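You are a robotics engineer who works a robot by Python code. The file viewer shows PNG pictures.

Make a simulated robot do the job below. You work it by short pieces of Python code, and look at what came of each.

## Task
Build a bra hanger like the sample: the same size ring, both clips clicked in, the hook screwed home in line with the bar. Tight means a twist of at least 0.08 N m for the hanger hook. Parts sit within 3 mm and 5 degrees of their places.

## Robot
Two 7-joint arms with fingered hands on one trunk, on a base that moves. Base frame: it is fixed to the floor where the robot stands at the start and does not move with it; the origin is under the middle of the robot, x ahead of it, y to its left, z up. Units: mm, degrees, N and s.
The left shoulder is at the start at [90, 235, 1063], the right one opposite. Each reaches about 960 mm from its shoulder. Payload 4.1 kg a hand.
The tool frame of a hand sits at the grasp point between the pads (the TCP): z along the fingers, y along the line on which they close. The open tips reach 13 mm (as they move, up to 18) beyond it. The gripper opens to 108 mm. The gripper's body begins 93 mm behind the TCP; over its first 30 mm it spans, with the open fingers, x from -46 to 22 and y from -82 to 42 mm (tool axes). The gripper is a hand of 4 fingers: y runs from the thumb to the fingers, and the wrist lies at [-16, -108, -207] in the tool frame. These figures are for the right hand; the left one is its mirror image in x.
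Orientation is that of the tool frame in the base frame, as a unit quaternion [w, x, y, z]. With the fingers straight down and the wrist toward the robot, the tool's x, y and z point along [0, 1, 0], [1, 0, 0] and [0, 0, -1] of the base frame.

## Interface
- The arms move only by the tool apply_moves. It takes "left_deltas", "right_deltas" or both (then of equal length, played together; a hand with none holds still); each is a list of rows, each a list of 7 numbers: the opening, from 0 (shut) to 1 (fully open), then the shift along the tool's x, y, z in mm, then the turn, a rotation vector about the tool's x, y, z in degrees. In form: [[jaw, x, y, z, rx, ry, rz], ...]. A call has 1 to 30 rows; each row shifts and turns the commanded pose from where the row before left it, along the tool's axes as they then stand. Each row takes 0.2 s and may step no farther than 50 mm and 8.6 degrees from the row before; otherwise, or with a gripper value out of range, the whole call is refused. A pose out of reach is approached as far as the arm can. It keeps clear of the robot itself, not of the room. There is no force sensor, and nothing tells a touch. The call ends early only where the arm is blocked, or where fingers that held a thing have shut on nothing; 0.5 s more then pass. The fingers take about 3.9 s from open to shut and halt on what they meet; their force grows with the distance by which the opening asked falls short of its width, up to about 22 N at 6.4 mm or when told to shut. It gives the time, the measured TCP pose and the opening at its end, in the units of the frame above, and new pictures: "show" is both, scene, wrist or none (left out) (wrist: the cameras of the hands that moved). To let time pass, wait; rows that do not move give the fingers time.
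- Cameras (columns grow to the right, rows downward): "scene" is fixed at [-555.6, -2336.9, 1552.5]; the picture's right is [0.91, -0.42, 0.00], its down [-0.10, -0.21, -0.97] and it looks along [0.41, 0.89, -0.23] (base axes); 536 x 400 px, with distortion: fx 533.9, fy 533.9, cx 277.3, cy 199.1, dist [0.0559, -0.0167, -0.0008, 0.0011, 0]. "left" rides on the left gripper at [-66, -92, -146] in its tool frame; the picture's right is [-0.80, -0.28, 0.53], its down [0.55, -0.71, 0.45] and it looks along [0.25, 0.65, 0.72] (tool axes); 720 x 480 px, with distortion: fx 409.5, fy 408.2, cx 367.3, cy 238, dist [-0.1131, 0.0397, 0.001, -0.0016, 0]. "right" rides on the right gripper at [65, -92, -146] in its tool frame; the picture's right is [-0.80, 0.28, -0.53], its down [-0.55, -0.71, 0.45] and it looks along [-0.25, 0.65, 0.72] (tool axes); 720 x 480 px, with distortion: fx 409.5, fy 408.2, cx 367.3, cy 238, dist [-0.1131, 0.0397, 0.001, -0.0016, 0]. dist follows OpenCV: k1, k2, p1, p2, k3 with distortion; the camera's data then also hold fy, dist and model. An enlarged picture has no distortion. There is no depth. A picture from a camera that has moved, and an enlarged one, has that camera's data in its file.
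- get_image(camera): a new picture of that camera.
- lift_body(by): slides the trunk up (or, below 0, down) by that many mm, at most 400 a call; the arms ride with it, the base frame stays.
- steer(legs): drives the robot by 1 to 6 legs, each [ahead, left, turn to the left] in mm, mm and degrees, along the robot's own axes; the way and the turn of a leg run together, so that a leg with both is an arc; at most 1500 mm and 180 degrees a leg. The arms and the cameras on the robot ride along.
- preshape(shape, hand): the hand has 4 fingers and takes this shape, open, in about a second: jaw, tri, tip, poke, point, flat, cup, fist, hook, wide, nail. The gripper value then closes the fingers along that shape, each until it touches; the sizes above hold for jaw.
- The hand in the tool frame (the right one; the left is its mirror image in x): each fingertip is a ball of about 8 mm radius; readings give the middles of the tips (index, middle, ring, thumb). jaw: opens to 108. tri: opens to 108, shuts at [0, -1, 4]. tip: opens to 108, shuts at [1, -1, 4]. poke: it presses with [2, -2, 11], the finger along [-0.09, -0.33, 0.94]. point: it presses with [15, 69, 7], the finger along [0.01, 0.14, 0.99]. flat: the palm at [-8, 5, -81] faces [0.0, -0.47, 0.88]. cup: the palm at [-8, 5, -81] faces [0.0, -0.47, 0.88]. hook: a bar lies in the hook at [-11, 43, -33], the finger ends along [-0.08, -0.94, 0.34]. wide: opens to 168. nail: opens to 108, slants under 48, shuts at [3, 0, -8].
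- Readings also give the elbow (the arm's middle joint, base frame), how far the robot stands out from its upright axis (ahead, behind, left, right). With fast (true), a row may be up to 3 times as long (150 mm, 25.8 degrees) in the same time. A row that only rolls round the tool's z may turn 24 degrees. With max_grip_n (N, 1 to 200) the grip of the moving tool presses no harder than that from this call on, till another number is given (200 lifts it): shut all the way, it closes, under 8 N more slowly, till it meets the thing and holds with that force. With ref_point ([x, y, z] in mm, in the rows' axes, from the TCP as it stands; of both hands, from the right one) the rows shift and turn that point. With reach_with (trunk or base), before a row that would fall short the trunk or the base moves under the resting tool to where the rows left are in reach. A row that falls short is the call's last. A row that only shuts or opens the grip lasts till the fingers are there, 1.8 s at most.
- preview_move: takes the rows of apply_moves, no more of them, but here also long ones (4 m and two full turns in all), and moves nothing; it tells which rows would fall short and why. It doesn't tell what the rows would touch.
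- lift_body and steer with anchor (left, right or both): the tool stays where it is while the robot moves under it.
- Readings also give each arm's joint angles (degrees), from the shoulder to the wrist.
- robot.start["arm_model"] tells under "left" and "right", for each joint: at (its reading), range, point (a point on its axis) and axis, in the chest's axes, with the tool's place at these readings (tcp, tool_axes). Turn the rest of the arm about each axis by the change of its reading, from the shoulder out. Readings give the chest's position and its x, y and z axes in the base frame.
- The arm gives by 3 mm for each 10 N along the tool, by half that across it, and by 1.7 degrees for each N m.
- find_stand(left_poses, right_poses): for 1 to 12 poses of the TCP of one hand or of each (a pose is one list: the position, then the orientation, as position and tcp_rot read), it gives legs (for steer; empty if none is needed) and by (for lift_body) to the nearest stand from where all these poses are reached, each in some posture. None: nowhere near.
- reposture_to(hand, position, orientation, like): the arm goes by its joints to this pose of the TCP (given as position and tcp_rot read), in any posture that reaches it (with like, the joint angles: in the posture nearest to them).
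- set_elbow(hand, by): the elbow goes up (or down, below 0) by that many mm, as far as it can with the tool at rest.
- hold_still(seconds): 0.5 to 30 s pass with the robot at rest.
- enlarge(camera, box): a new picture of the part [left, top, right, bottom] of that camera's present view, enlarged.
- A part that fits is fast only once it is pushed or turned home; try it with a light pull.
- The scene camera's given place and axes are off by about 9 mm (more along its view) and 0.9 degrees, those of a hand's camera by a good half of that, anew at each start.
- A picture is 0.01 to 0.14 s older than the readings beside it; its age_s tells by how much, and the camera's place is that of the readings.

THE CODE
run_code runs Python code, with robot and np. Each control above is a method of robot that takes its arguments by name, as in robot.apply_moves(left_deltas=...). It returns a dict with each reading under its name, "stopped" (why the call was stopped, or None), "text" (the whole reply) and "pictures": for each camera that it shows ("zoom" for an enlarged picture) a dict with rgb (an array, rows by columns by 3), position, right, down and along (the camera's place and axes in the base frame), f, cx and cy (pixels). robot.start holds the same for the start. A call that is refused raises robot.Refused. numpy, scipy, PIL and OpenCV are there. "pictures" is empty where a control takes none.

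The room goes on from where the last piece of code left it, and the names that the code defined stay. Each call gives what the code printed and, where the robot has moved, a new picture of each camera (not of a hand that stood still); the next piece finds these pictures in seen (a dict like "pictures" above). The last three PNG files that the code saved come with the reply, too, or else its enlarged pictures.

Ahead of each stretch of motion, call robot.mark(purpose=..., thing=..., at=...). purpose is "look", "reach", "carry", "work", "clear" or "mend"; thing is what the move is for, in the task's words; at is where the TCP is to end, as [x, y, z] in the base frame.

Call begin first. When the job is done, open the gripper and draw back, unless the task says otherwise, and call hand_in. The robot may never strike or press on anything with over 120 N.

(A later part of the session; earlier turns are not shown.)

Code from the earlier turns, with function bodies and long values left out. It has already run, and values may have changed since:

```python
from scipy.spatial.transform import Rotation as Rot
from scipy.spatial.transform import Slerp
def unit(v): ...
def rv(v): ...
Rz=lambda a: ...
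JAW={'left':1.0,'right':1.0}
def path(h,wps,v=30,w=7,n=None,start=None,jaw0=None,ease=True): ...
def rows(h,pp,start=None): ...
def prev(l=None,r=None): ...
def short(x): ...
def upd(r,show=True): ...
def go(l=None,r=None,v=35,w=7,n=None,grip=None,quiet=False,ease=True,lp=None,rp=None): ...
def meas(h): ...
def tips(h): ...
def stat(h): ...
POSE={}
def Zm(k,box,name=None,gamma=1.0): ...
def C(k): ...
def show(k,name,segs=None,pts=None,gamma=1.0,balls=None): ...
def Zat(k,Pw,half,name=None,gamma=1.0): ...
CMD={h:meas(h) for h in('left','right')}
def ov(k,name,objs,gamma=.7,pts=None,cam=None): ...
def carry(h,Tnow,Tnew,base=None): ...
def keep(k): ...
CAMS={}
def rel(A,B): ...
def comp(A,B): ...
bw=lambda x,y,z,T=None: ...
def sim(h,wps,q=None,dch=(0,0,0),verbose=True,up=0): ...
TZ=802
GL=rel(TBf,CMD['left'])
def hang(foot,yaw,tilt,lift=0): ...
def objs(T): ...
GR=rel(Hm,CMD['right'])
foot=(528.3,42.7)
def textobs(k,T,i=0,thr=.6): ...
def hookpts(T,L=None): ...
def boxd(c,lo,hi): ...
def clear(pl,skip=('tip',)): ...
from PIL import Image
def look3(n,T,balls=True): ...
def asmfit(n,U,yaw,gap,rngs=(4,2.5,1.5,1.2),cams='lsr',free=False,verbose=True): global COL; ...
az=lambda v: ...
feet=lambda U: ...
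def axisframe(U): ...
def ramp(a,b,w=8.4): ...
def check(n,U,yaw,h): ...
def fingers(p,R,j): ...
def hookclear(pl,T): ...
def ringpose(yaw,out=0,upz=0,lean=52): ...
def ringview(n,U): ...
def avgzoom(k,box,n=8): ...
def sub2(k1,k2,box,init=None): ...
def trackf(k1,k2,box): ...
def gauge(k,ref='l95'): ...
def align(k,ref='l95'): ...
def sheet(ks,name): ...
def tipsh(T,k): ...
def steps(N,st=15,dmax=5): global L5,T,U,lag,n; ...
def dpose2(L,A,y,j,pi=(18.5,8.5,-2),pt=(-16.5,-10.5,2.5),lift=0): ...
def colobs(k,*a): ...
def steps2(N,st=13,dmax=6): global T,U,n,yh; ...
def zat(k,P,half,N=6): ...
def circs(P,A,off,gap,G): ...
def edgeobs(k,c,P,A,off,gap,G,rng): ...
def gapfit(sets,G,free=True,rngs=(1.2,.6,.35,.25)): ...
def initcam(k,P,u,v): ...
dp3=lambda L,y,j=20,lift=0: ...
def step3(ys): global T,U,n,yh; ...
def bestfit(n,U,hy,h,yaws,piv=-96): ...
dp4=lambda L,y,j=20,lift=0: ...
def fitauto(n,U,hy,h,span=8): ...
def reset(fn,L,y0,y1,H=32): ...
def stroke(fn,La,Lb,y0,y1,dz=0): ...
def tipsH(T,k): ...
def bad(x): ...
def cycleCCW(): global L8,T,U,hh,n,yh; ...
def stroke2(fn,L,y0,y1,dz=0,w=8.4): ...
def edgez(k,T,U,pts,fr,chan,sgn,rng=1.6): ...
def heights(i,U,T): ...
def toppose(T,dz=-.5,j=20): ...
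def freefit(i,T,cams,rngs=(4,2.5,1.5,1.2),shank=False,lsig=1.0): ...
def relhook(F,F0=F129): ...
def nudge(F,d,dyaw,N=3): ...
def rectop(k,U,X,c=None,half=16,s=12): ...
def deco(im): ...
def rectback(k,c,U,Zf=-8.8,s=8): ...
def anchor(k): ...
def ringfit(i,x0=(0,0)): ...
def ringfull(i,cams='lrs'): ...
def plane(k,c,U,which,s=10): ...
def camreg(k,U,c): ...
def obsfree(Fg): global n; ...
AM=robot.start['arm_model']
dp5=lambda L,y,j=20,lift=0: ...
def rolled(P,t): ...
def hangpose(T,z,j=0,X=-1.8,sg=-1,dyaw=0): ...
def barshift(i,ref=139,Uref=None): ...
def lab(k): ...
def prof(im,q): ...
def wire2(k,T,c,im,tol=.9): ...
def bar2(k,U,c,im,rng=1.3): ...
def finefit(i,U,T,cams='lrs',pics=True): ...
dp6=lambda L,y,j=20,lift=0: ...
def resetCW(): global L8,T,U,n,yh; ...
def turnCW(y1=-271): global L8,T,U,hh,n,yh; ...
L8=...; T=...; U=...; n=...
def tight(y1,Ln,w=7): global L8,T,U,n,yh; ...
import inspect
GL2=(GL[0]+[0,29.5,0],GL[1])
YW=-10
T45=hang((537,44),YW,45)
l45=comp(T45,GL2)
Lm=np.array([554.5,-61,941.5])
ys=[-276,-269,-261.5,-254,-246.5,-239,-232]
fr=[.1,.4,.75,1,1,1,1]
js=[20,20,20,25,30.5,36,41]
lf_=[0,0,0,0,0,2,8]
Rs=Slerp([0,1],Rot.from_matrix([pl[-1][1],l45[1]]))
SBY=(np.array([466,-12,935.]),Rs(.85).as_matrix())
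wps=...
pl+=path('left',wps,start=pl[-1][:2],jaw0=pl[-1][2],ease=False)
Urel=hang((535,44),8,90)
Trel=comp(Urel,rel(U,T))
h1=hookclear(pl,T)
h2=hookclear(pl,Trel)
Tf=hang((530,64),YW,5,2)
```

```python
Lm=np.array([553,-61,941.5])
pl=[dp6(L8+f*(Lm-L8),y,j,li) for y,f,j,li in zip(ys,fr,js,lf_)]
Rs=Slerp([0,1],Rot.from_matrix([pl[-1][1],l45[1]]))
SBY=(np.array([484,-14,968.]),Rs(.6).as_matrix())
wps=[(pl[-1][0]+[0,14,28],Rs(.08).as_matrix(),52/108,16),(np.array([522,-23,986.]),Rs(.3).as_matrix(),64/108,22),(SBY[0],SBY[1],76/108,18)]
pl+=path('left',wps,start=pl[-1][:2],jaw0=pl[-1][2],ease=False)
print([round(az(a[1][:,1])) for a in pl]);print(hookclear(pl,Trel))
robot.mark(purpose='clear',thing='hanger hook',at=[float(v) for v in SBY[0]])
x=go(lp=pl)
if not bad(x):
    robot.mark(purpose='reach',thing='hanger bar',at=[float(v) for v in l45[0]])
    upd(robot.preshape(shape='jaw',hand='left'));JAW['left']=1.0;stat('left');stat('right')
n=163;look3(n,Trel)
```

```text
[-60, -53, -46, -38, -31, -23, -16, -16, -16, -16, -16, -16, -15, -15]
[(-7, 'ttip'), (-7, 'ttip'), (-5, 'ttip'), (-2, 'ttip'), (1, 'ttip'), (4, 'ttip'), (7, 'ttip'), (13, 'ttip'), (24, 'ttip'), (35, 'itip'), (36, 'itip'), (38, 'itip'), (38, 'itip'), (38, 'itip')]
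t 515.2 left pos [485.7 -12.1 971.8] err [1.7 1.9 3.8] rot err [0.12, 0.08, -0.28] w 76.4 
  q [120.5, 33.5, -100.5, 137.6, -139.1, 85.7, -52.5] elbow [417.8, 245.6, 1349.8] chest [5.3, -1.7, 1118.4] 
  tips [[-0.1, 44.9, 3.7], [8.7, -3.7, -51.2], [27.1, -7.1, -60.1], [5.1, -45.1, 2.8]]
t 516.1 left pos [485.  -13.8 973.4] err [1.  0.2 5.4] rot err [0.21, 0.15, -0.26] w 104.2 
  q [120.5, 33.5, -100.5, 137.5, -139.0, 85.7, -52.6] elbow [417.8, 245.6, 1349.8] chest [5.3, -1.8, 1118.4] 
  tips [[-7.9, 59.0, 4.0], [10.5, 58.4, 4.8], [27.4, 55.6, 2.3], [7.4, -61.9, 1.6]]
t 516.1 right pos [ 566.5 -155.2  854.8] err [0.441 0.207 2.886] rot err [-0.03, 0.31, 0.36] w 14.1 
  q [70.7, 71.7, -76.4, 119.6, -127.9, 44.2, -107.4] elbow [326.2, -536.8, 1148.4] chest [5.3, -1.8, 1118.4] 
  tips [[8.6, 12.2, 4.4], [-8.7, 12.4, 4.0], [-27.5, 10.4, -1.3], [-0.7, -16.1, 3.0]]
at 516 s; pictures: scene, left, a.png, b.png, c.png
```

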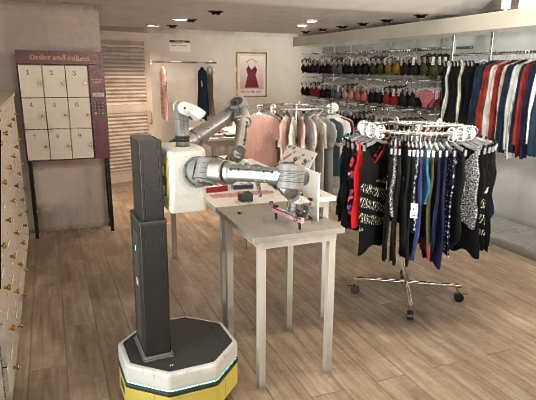

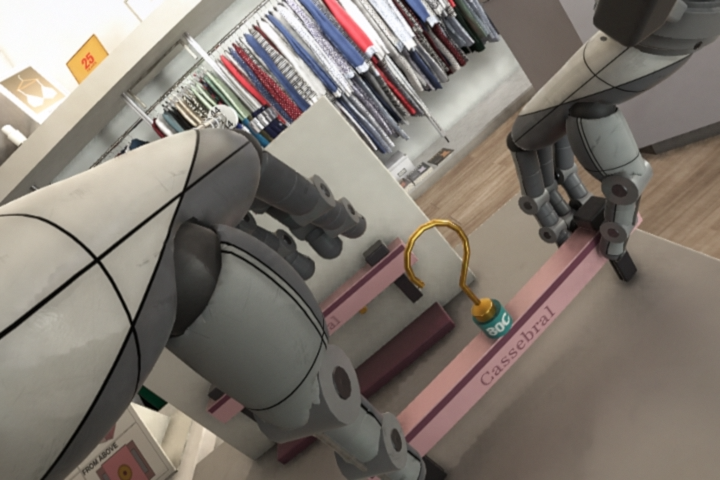

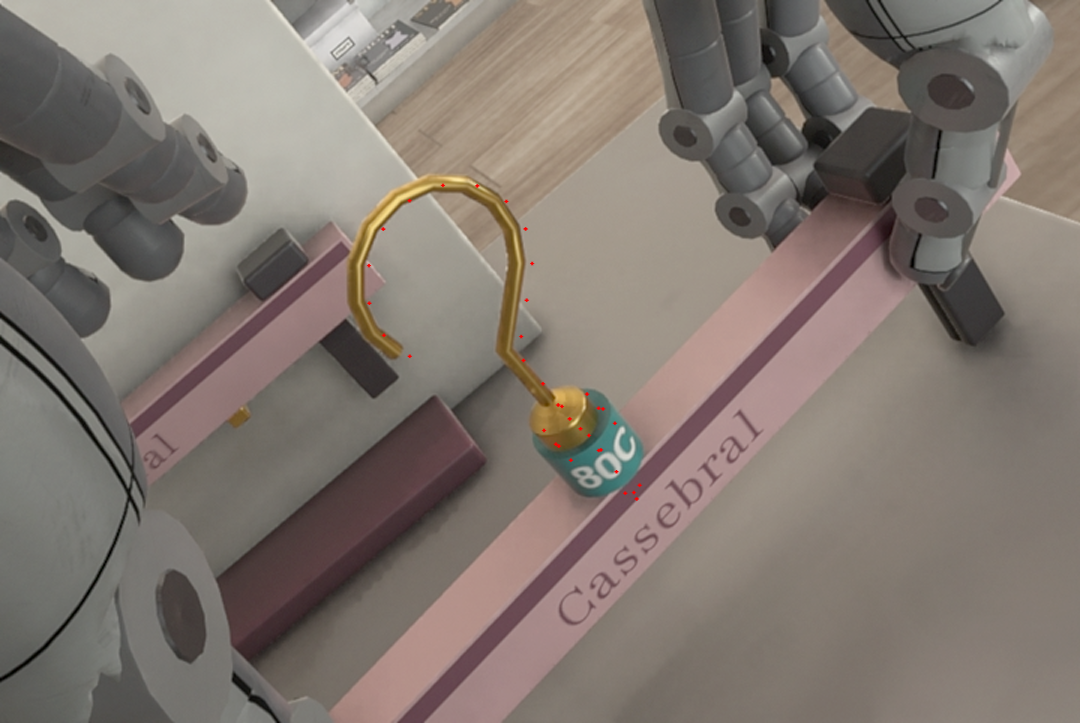

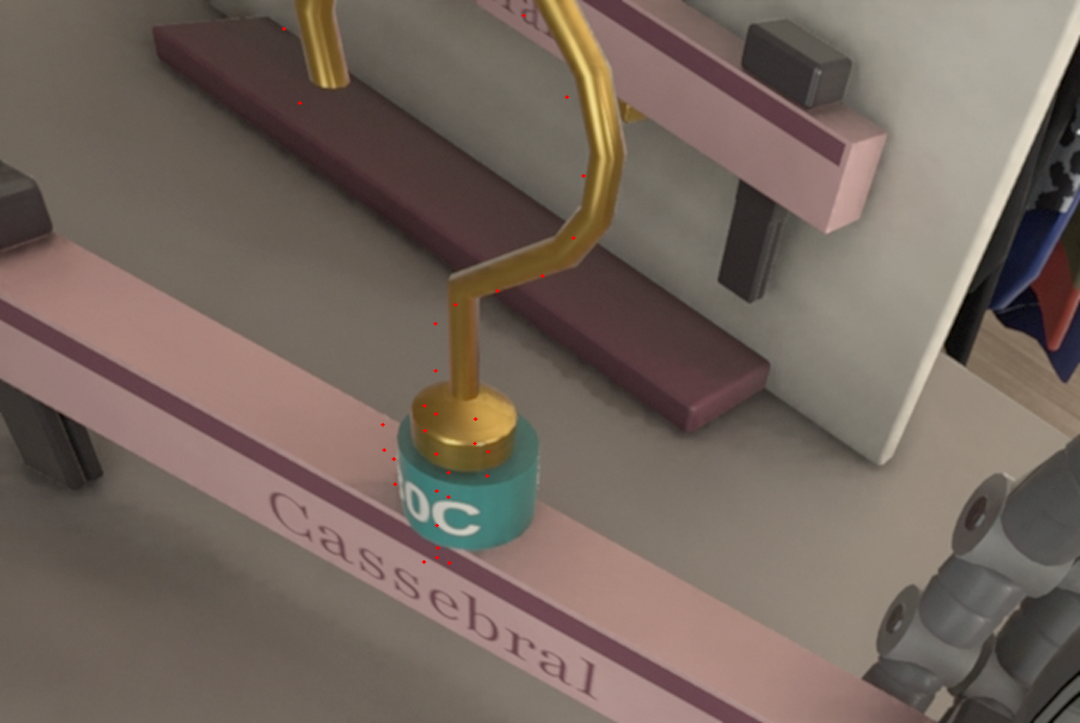

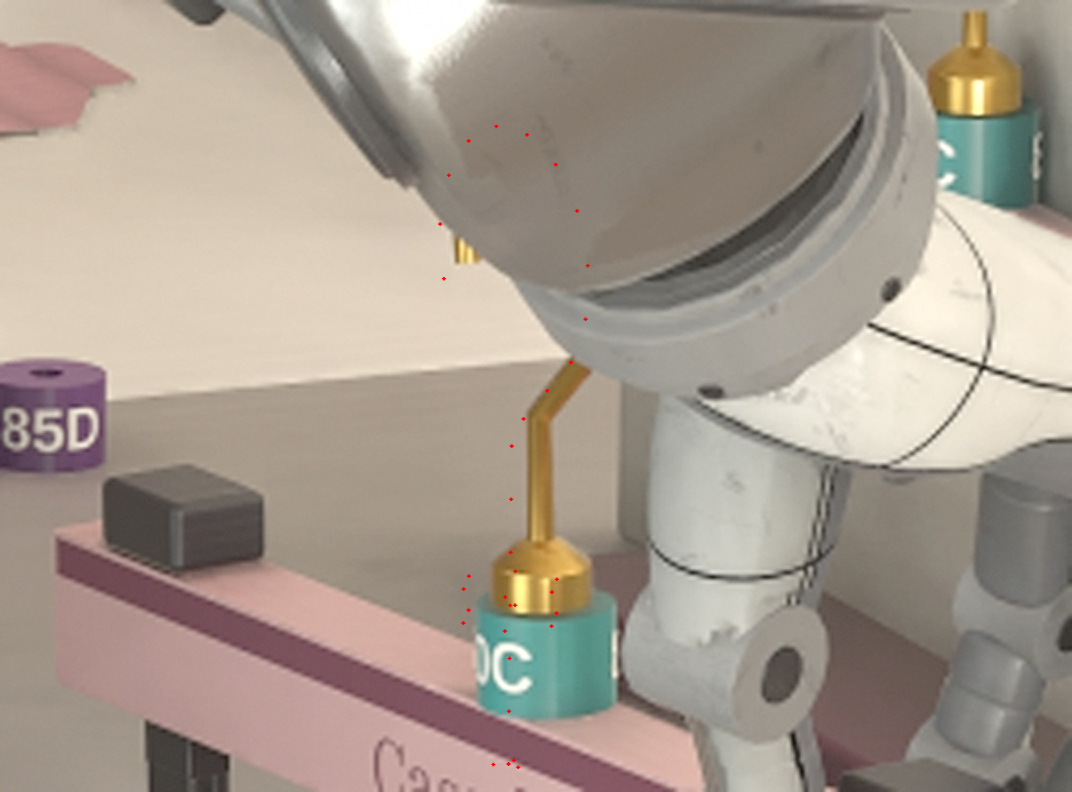

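```python
Ug=(Urel[0]+[5,0,1.8],Urel[1])
import io,contextlib
best=None
for dy in sorted(np.arange(-6,6.1,1.5),key=abs):
    c=bw(0,-96,0,Ug);Q=Rz(dy);Uq=(c+Q@(Ug[0]-c),Q@Ug[1])
    with contextlib.redirect_stdout(io.StringIO()): k=len(textobs('r163',Uq))
    if best is None or k>best[0]: best=(k,Uq,dy)
    if k>=4: break
print(best[0],best[2])
U,T=asmfit(163,best[1],98,15.7,rngs=(6,4,2.5))
U,T=asmfit(163,U,az(T[1][:,0]),15.7,rngs=(3,1.5,1.2))
Uf,Tf_=finefit(163,U,T)
print(feet(U),feet(Uf),rel(U,meas('right')))
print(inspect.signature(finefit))
```

```text
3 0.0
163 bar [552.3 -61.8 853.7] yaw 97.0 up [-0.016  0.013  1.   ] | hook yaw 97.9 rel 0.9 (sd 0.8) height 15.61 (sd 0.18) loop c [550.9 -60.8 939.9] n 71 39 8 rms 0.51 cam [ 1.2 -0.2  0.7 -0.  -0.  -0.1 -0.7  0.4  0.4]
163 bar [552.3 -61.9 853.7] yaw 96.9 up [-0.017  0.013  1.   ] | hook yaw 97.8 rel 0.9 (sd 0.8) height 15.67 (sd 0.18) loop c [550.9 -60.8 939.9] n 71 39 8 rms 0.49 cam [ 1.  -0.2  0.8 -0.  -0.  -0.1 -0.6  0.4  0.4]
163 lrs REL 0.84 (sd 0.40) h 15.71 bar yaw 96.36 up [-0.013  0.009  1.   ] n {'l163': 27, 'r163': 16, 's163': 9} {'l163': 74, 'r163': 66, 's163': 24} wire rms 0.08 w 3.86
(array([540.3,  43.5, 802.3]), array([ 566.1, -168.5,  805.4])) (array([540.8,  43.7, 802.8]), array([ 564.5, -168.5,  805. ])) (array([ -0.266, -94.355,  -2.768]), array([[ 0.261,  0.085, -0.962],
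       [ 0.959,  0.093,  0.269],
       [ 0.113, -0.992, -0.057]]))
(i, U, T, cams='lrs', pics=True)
at 516 s; pictures: a.png, b.png, c.png
```

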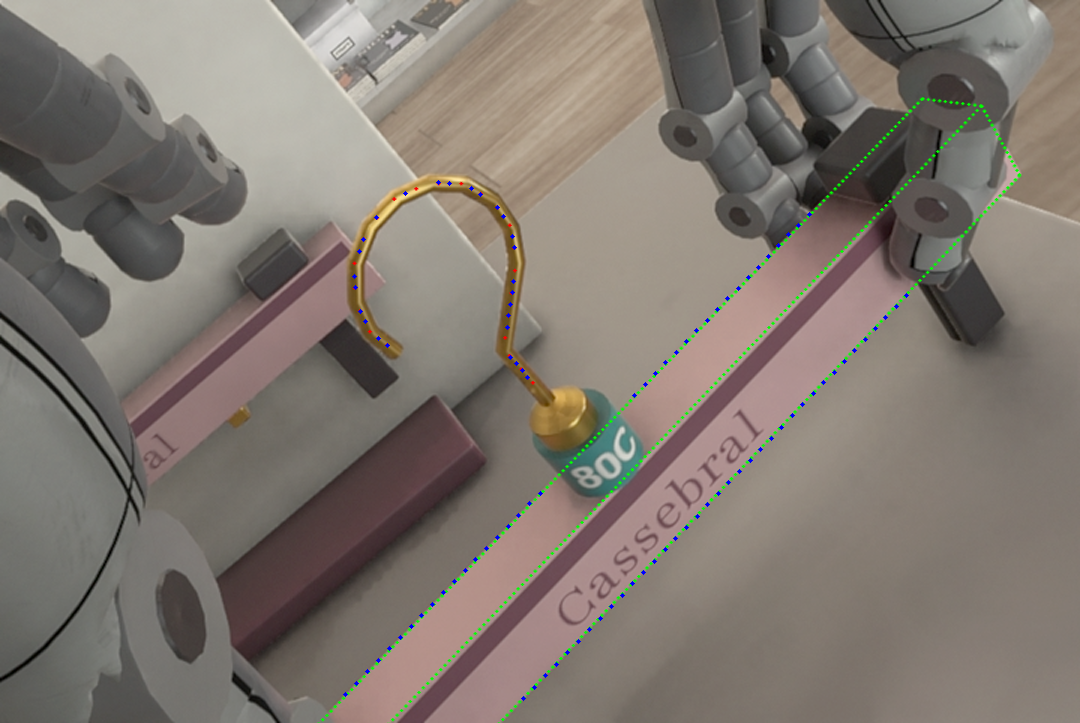

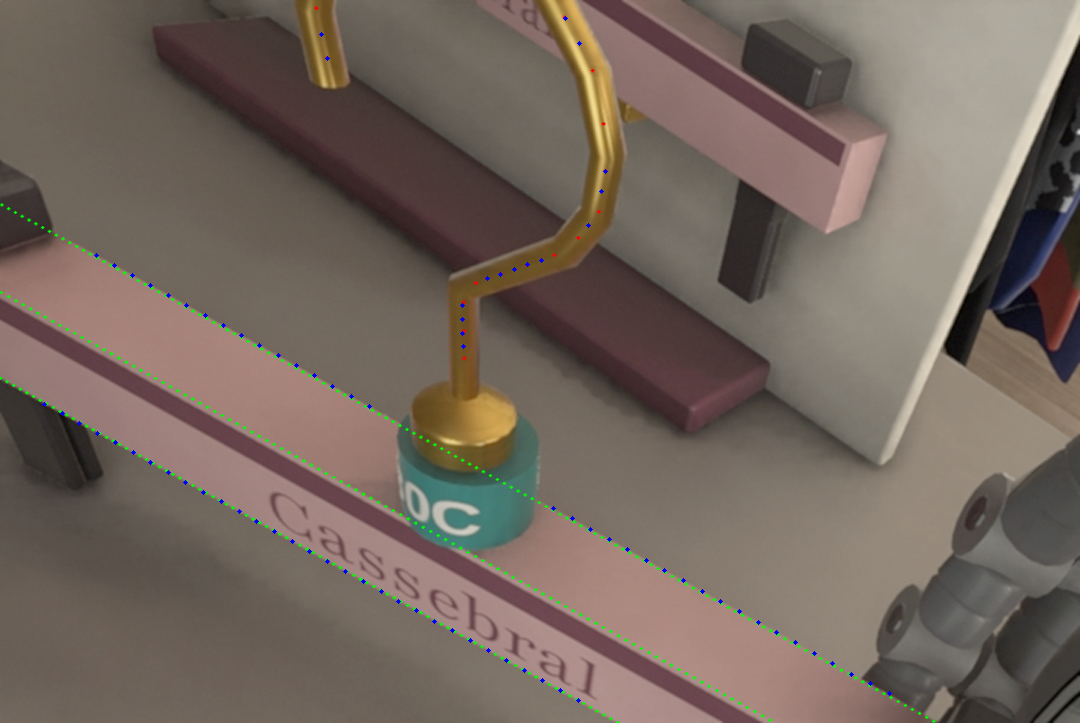

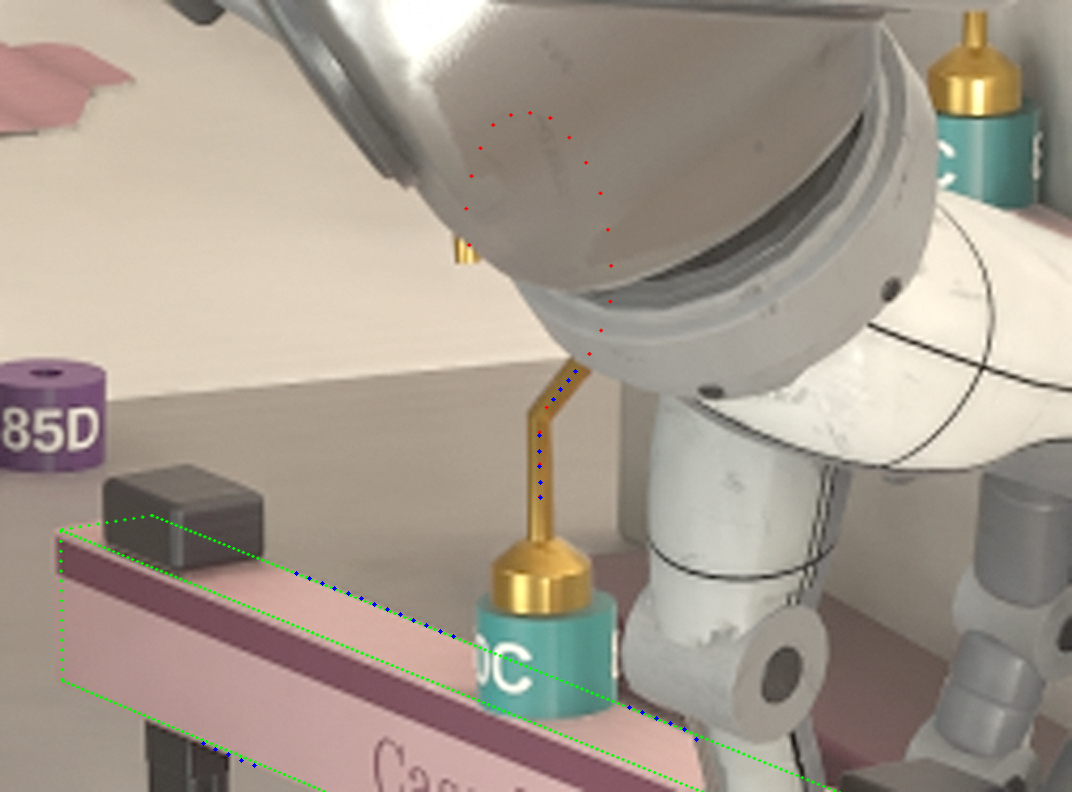

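```python
U,T=Uf,Tf_;HK=rel(U,T)
ft=bw(-49.8,106.8,-3.75,U);Yh=unit(U[1][:,1]*[1,1,0]);dyaw=(90+YW)-az(U[1][:,1])
def tilted(s):
    D=Rz(dyaw*s)@rv(Yh*46.7*s);return ft+D@(U[0]-ft)+[0,0,0.5*s],D@U[1]
ss=ramp(0,1,0.1);Ts=[tilted(s) for s in ss]
pr=[carry('right',U,t)+(0,) for t in Ts]
T44=Ts[-1];l44=comp(T44,GL2);OFL=np.array([1,0.5,4.5])
pre=(l44[0]-52*l44[1][:,2]-OFL,l44[1],48/108)
mid=(np.array([497,-16,925.]),Slerp([0,1],Rot.from_matrix([CMD['left'][1],l44[1]]))(.45).as_matrix(),76/108)
pl=path('left',[mid,pre],n=14)
def jawballs(h,p,R,j,off):
    s=1 if h=='right' else -1;w=j*54+8
    S=[('thumb',(0,-w,3),9),('tIP',(0,-w-13,-19),13)]+[(nm+k,(x,w+dy,z),r) for nm,x in(('i',9),('m',-10),('r',-28)) for k,dy,z,r in(('tip',0,4,8),('DIP',9,-13,10),('PIP',14,-40,11))]
    return [(nm,p+off+R@(np.array(c)*[s,1,1]),r) for nm,c,r in S]
def hclear(h,a,Tb,off):
    Th=comp(Tb,HK);W=hookpts(Th);res={}
    for nm,c,r in jawballs(h,*a[:3],off):
        q=Tb[1].T@(c-Tb[0])
        ds={'bar':boxd(q,(-12.8,-133,-8.8),(12.8,133,8.8))-r,'ring':boxd(q,(12.8,-11,-11),(29,11,11))-r,'clip':min(boxd(q,(-50,s*106.8-9,-6),(24,s*106.8+9,6)) for s in(1,-1))-r,'hook':np.linalg.norm(W-c,axis=1).min()-r-2,'table':c[2]-TZ-r}
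        for k,d in ds.items():
            if k not in res or d<res[k][0]: res[k]=(int(round(d)),nm)
    return res
for i,a in enumerate(pl): print(np.round(a[0]),round(a[2]*108),hclear('left',a,Ts[min(max(i-1,0),len(Ts)-1)],OFL))
print(np.round(rows('right',pr),1)[[0,5,-1]],pr[-1][0],T44[0])
print(short(robot.preview_move(left_deltas=rows('left',pl),right_deltas=rows('right',pr+[pr[-1]]*(len(pl)-len(pr))))))
print(short(prev(l=[mid,pre,(l44[0]-OFL,l44[1])])))
```

```text
[484. -14. 965.] 106 {'bar': (118, 'thumb'), 'ring': (104, 'itip'), 'clip': (116, 'rtip'), 'hook': (32, 'itip'), 'table': (128, 'thumb')}
[485. -14. 960.] 101 {'bar': (112, 'thumb'), 'ring': (99, 'itip'), 'clip': (110, 'rtip'), 'hook': (29, 'itip'), 'table': (123, 'thumb')}
[486. -14. 954.] 96 {'bar': (108, 'itip'), 'ring': (93, 'itip'), 'clip': (104, 'rtip'), 'hook': (32, 'itip'), 'table': (117, 'thumb')}
[488. -15. 948.] 92 {'bar': (102, 'itip'), 'ring': (87, 'itip'), 'clip': (99, 'rtip'), 'hook': (37, 'itip'), 'table': (111, 'thumb')}
[491. -15. 942.] 87 {'bar': (96, 'itip'), 'ring': (82, 'itip'), 'clip': (94, 'rtip'), 'hook': (44, 'itip'), 'table': (105, 'thumb')}
[493. -15. 935.] 83 {'bar': (90, 'itip'), 'ring': (77, 'itip'), 'clip': (89, 'rtip'), 'hook': (51, 'itip'), 'table': (99, 'thumb')}
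[496. -16. 928.] 78 {'bar': (85, 'rtip'), 'ring': (73, 'itip'), 'clip': (84, 'rtip'), 'hook': (57, 'itip'), 'table': (92, 'thumb')}
[499. -16. 921.] 73 {'bar': (79, 'itip'), 'ring': (69, 'itip'), 'clip': (80, 'rtip'), 'hook': (62, 'itip'), 'table': (86, 'thumb')}
[502. -17. 913.] 69 {'bar': (74, 'mtip'), 'ring': (65, 'itip'), 'clip': (77, 'rtip'), 'hook': (66, 'itip'), 'table': (78, 'thumb')}
[507. -18. 905.] 64 {'bar': (68, 'itip'), 'ring': (61, 'itip'), 'clip': (73, 'rtip'), 'hook': (63, 'itip'), 'table': (71, 'thumb')}
[512. -19. 897.] 60 {'bar': (62, 'itip'), 'ring': (57, 'itip'), 'clip': (69, 'rtip'), 'hook': (60, 'itip'), 'table': (63, 'thumb')}
[518. -20. 888.] 55 {'bar': (54, 'itip'), 'ring': (50, 'itip'), 'clip': (62, 'rtip'), 'hook': (53, 'itip'), 'table': (55, 'thumb')}
[524. -22. 879.] 50 {'bar': (42, 'thumb'), 'ring': (40, 'itip'), 'clip': (53, 'rtip'), 'hook': (44, 'itip'), 'table': (47, 'thumb')}
[527. -22. 874.] 48 {'bar': (37, 'thumb'), 'ring': (35, 'itip'), 'clip': (49, 'rtip'), 'hook': (40, 'itip'), 'table': (43, 'thumb')}
[[ 0.   0.1 -0.9 -0.1  2.   0.2  1.4]
 [ 0.  -0.8 -1.6  1.8  4.   0.9  2.7]
 [ 0.  -0.9 -0.3  1.8  2.   0.7  1.2]] [ 544.366 -159.628  837.522] [559.589 -66.437 841.355]
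every row is in reach
every row is in reach
at 516 s; pictures: scene
```

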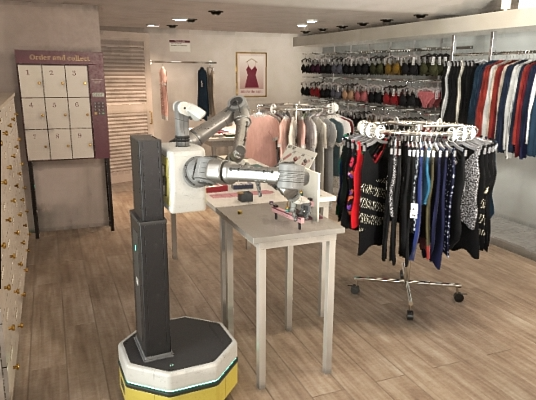

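```python
robot.mark(purpose='carry',thing='bra hanger',at=[float(v) for v in pr[-1][0]])
x=go(lp=pl,rp=pr)
n=164
def look4(n,Tb):
    n=str(n);Th=comp(Tb,HK);Zat('l'+n,bw(25,0,0,Tb),230);Zm('r'+n,[0,0,420,290]);Zat('s'+n,bw(10,0,0,Tb),26);keep('lf');keep('rf')
    for c,f in zip('lrs',('a.png','b.png','c.png')): ov(c+n,f,objs(Tb),pts=hookpts(Th)[::4])
look4(n,T44)
```

```text
t 519.4 left pos [528.2 -21.3 877.7] err [0.797 1.182 3.22 ] rot err [0.09, 0.33, -0.34] w 44.0 
  q [111.6, 9.8, -121.3, 129.4, -162.3, 109.4, -31.0] elbow [447.5, 121.6, 1239.3] chest [5.7, -2.1, 1118.3] 
  tips [[-8.2, 28.9, 3.5], [9.6, 30.8, 3.5], [27.2, 33.5, 0.2], [1.7, -24.1, 1.9]]
t 519.4 right pos [ 541.6 -160.4  840.6] err [-2.766 -0.772  3.078] rot err [-0.06, 0.3, 0.14] w 13.0 
  q [72.7, 62.4, -80.7, 92.9, -77.3, 65.2, -124.4] elbow [372.0, -496.0, 1130.7] chest [5.7, -2.1, 1118.3] 
  tips [[7.2, 13.2, 4.0], [-8.7, 12.4, 4.0], [-27.5, 10.4, -1.3], [-0.7, -16.1, 3.0]]
at 519 s; pictures: scene, right, left, a.png, b.png, c.png
```

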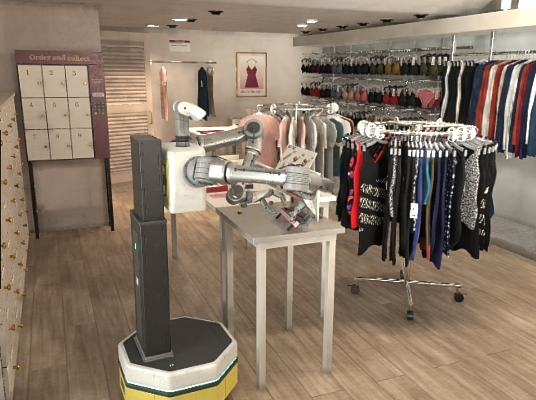

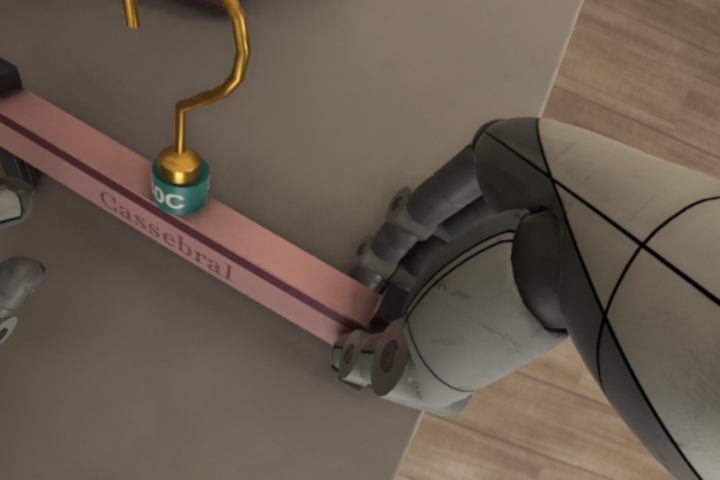

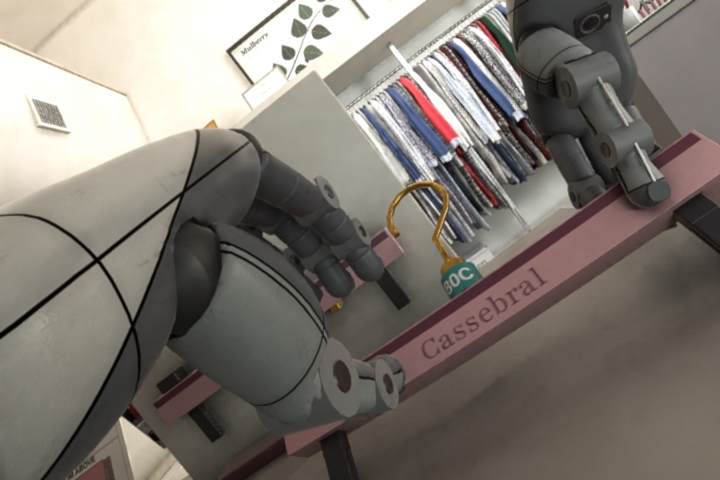

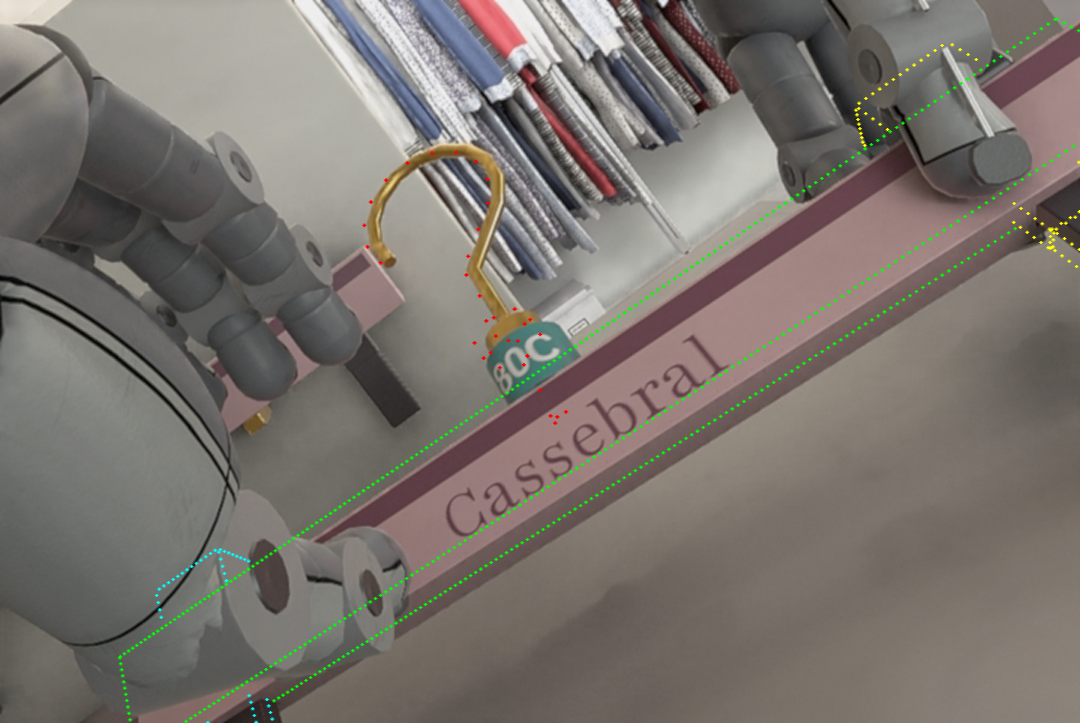

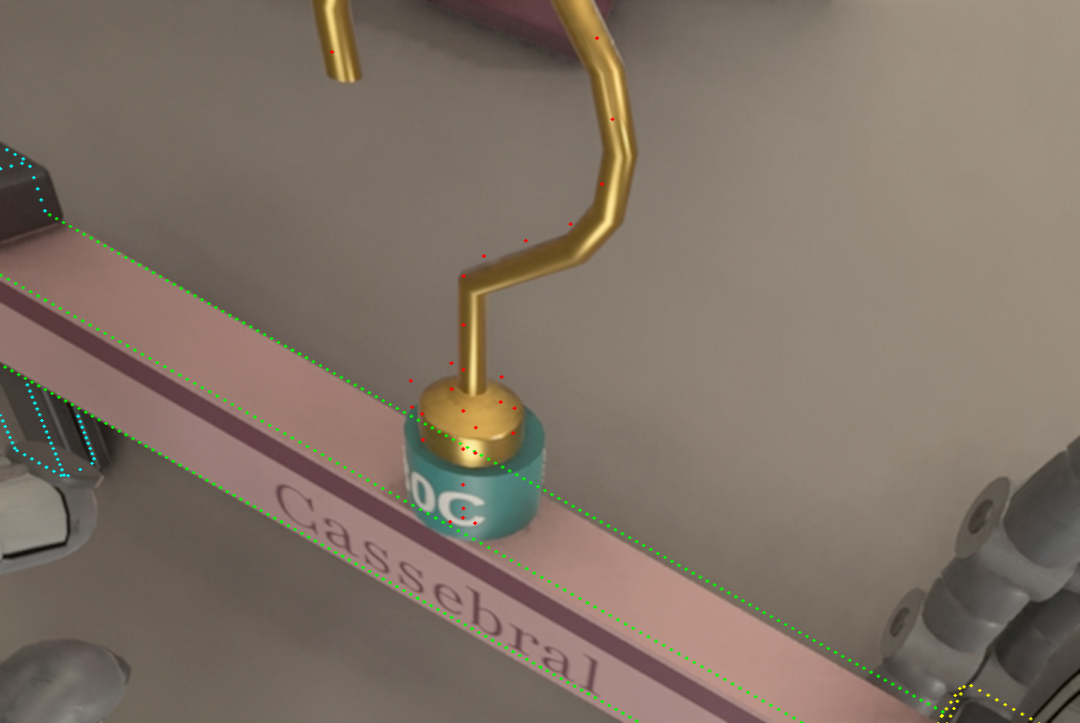

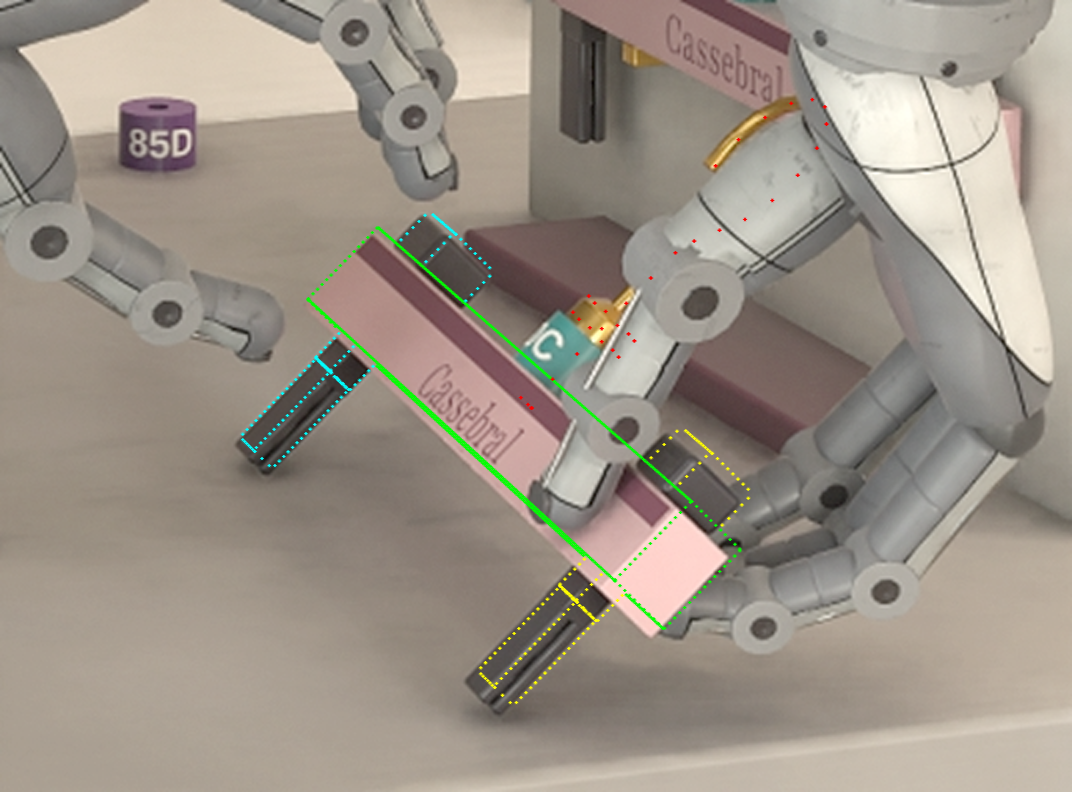

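```python
Ug=(T44[0]+[-2.2,-.7,-1.2],Rz(-.5)@T44[1])
U,T=asmfit(164,Ug,az(Ug[1][:,1])+.8,15.7,rngs=(5,3,2),cams='lr')
U,T=asmfit(164,U,az(U[1][:,1])+.8,15.7,rngs=(2,1.2),cams='lrs')
print(feet(U),np.degrees(np.arcsin(U[1][2,0])))
r_=robot.get_image(camera='left');print([k for k in r_.keys()]);print(r_.get('left_fingertips'))
print(np.round((tips('left')-U[0])@U[1],1));print(np.round((tips('right')-U[0])@U[1],1))
ov('l164','a.png',objs(U),cam=CAMS['l164']);ov('s164','b.png',objs(U));show('s164','c.png',balls=np.r_[tips('left'),tips('right')])
```

```text
164 bar [558.2 -67.8 839.8] yaw 79.9 up [ 0.703 -0.12   0.701] | hook yaw 79.9 rel 0.1 (sd 0.9) height 15.73 (sd 0.28) loop c [618.9 -78.2 900.4] n 61 26 6 rms 0.54 cam [-0.3  0.4  0.4  0.2 -0.3  0.6]
164 bar [557.7 -66.9 840.3] yaw 79.9 up [ 0.704 -0.12   0.7  ] | hook yaw 80.1 rel 0.4 (sd 0.8) height 16.25 (sd 0.22) loop c [618.9 -77.4 901.1] n 70 33 9 rms 0.54 cam [-0.8  1.3  1.1  0.   0.2  2.   0.1 -0.1 -0.6]
(array([541.4,  44.2, 804.6]), array([ 503.9, -166.1,  806.3])) 44.412329217068645
['stopped', 'text', 'taken', 'pictures']
None
[[ 28.4  29.6  50. ]
 [ 31.3  47.3  50.1]
 [ 34.9  64.7  53.5]
 [-24.   42.5  50.5]]
[[  -0.9  -85.5  -13.1]
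 [  -4.9 -100.9  -14.3]
 [  -4.6 -120.5  -14.3]
 [  -4.2  -96.5   15. ]]
at 519 s; pictures: a.png, b.png, c.png
```

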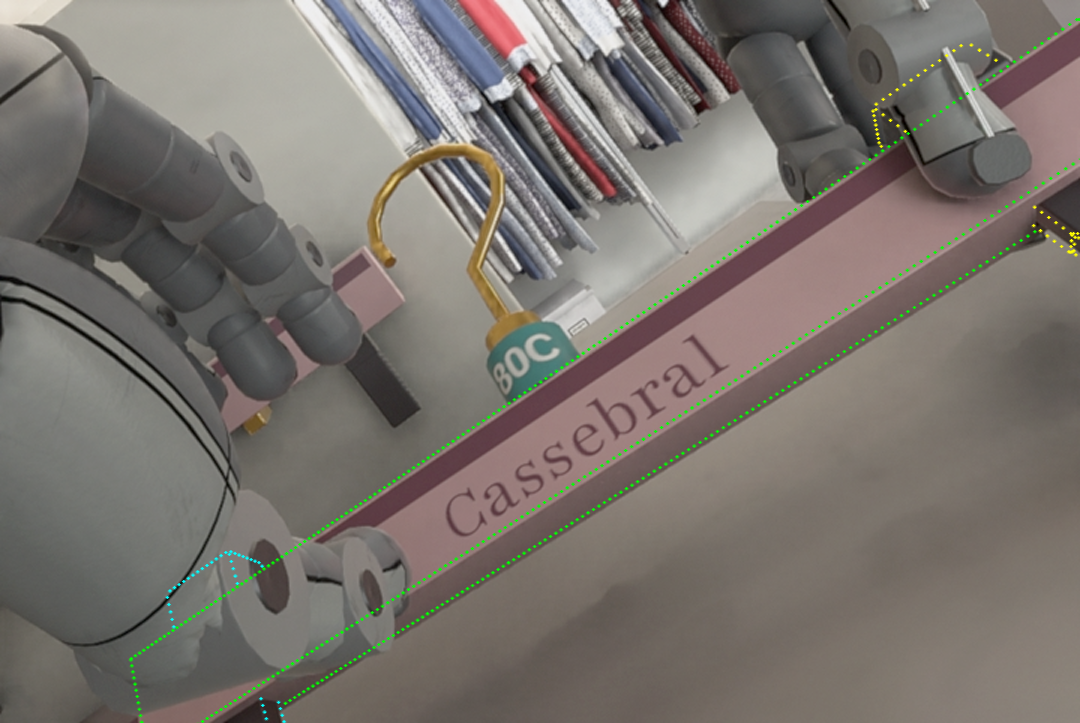

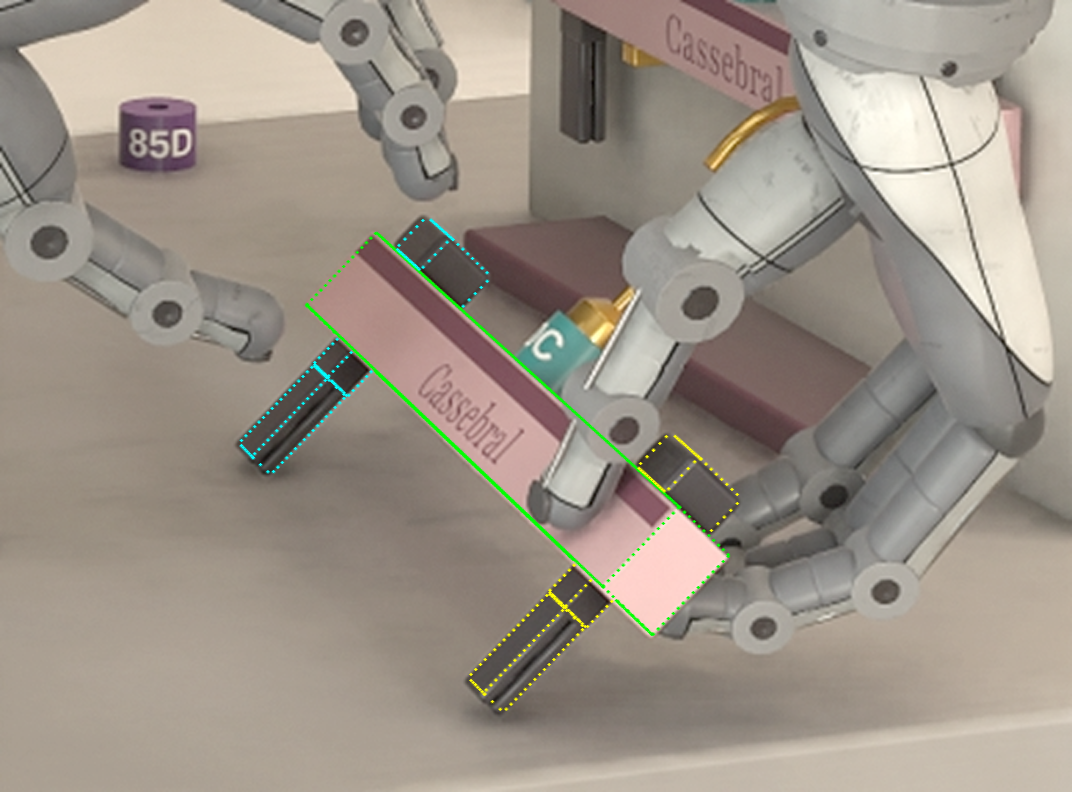

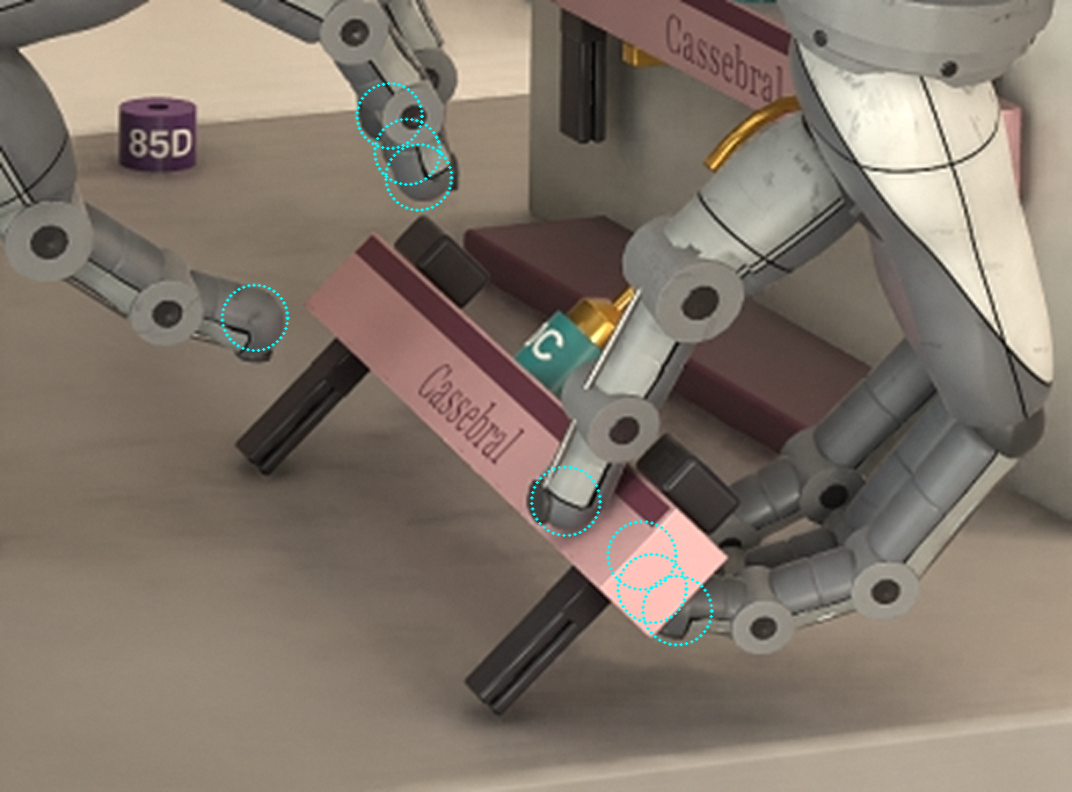

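```python
p,R=CMD['left'];tgt=p+U[1]@np.array([-2.3,0.5,-50.0])
robot.mark(purpose='reach',thing='hanger bar',at=[float(v) for v in tgt])
x=go(l=[(tgt,R,48/108)],v=11)
n=165;look4(n,U)
print(np.round((tips('left')-U[0])@U[1],1))
show('s165','c.png',balls=np.r_[tips('left')])
```

```text
t 521.1 left pos [560.8 -27.7 840. ] err [0.532 0.444 2.847] rot err [0.09, 0.33, -0.34] w 49.1 
  q [110.0, 6.2, -127.1, 121.2, -163.9, 103.9, -27.4] elbow [445.3, 103.3, 1221.6] chest [5.6, -3.1, 1117.5] 
  tips [[-8.5, 32.0, 4.2], [9.6, 30.8, 3.5], [27.2, 33.5, 0.2], [3.2, -31.6, 2.6]]
[[ 28.8  28.9  -0.8]
 [ 28.6  47.   -0.1]
 [ 32.2  64.4   3.3]
 [-34.   44.1  -0.5]]
at 521 s; pictures: scene, left, a.png, b.png, c.png
```

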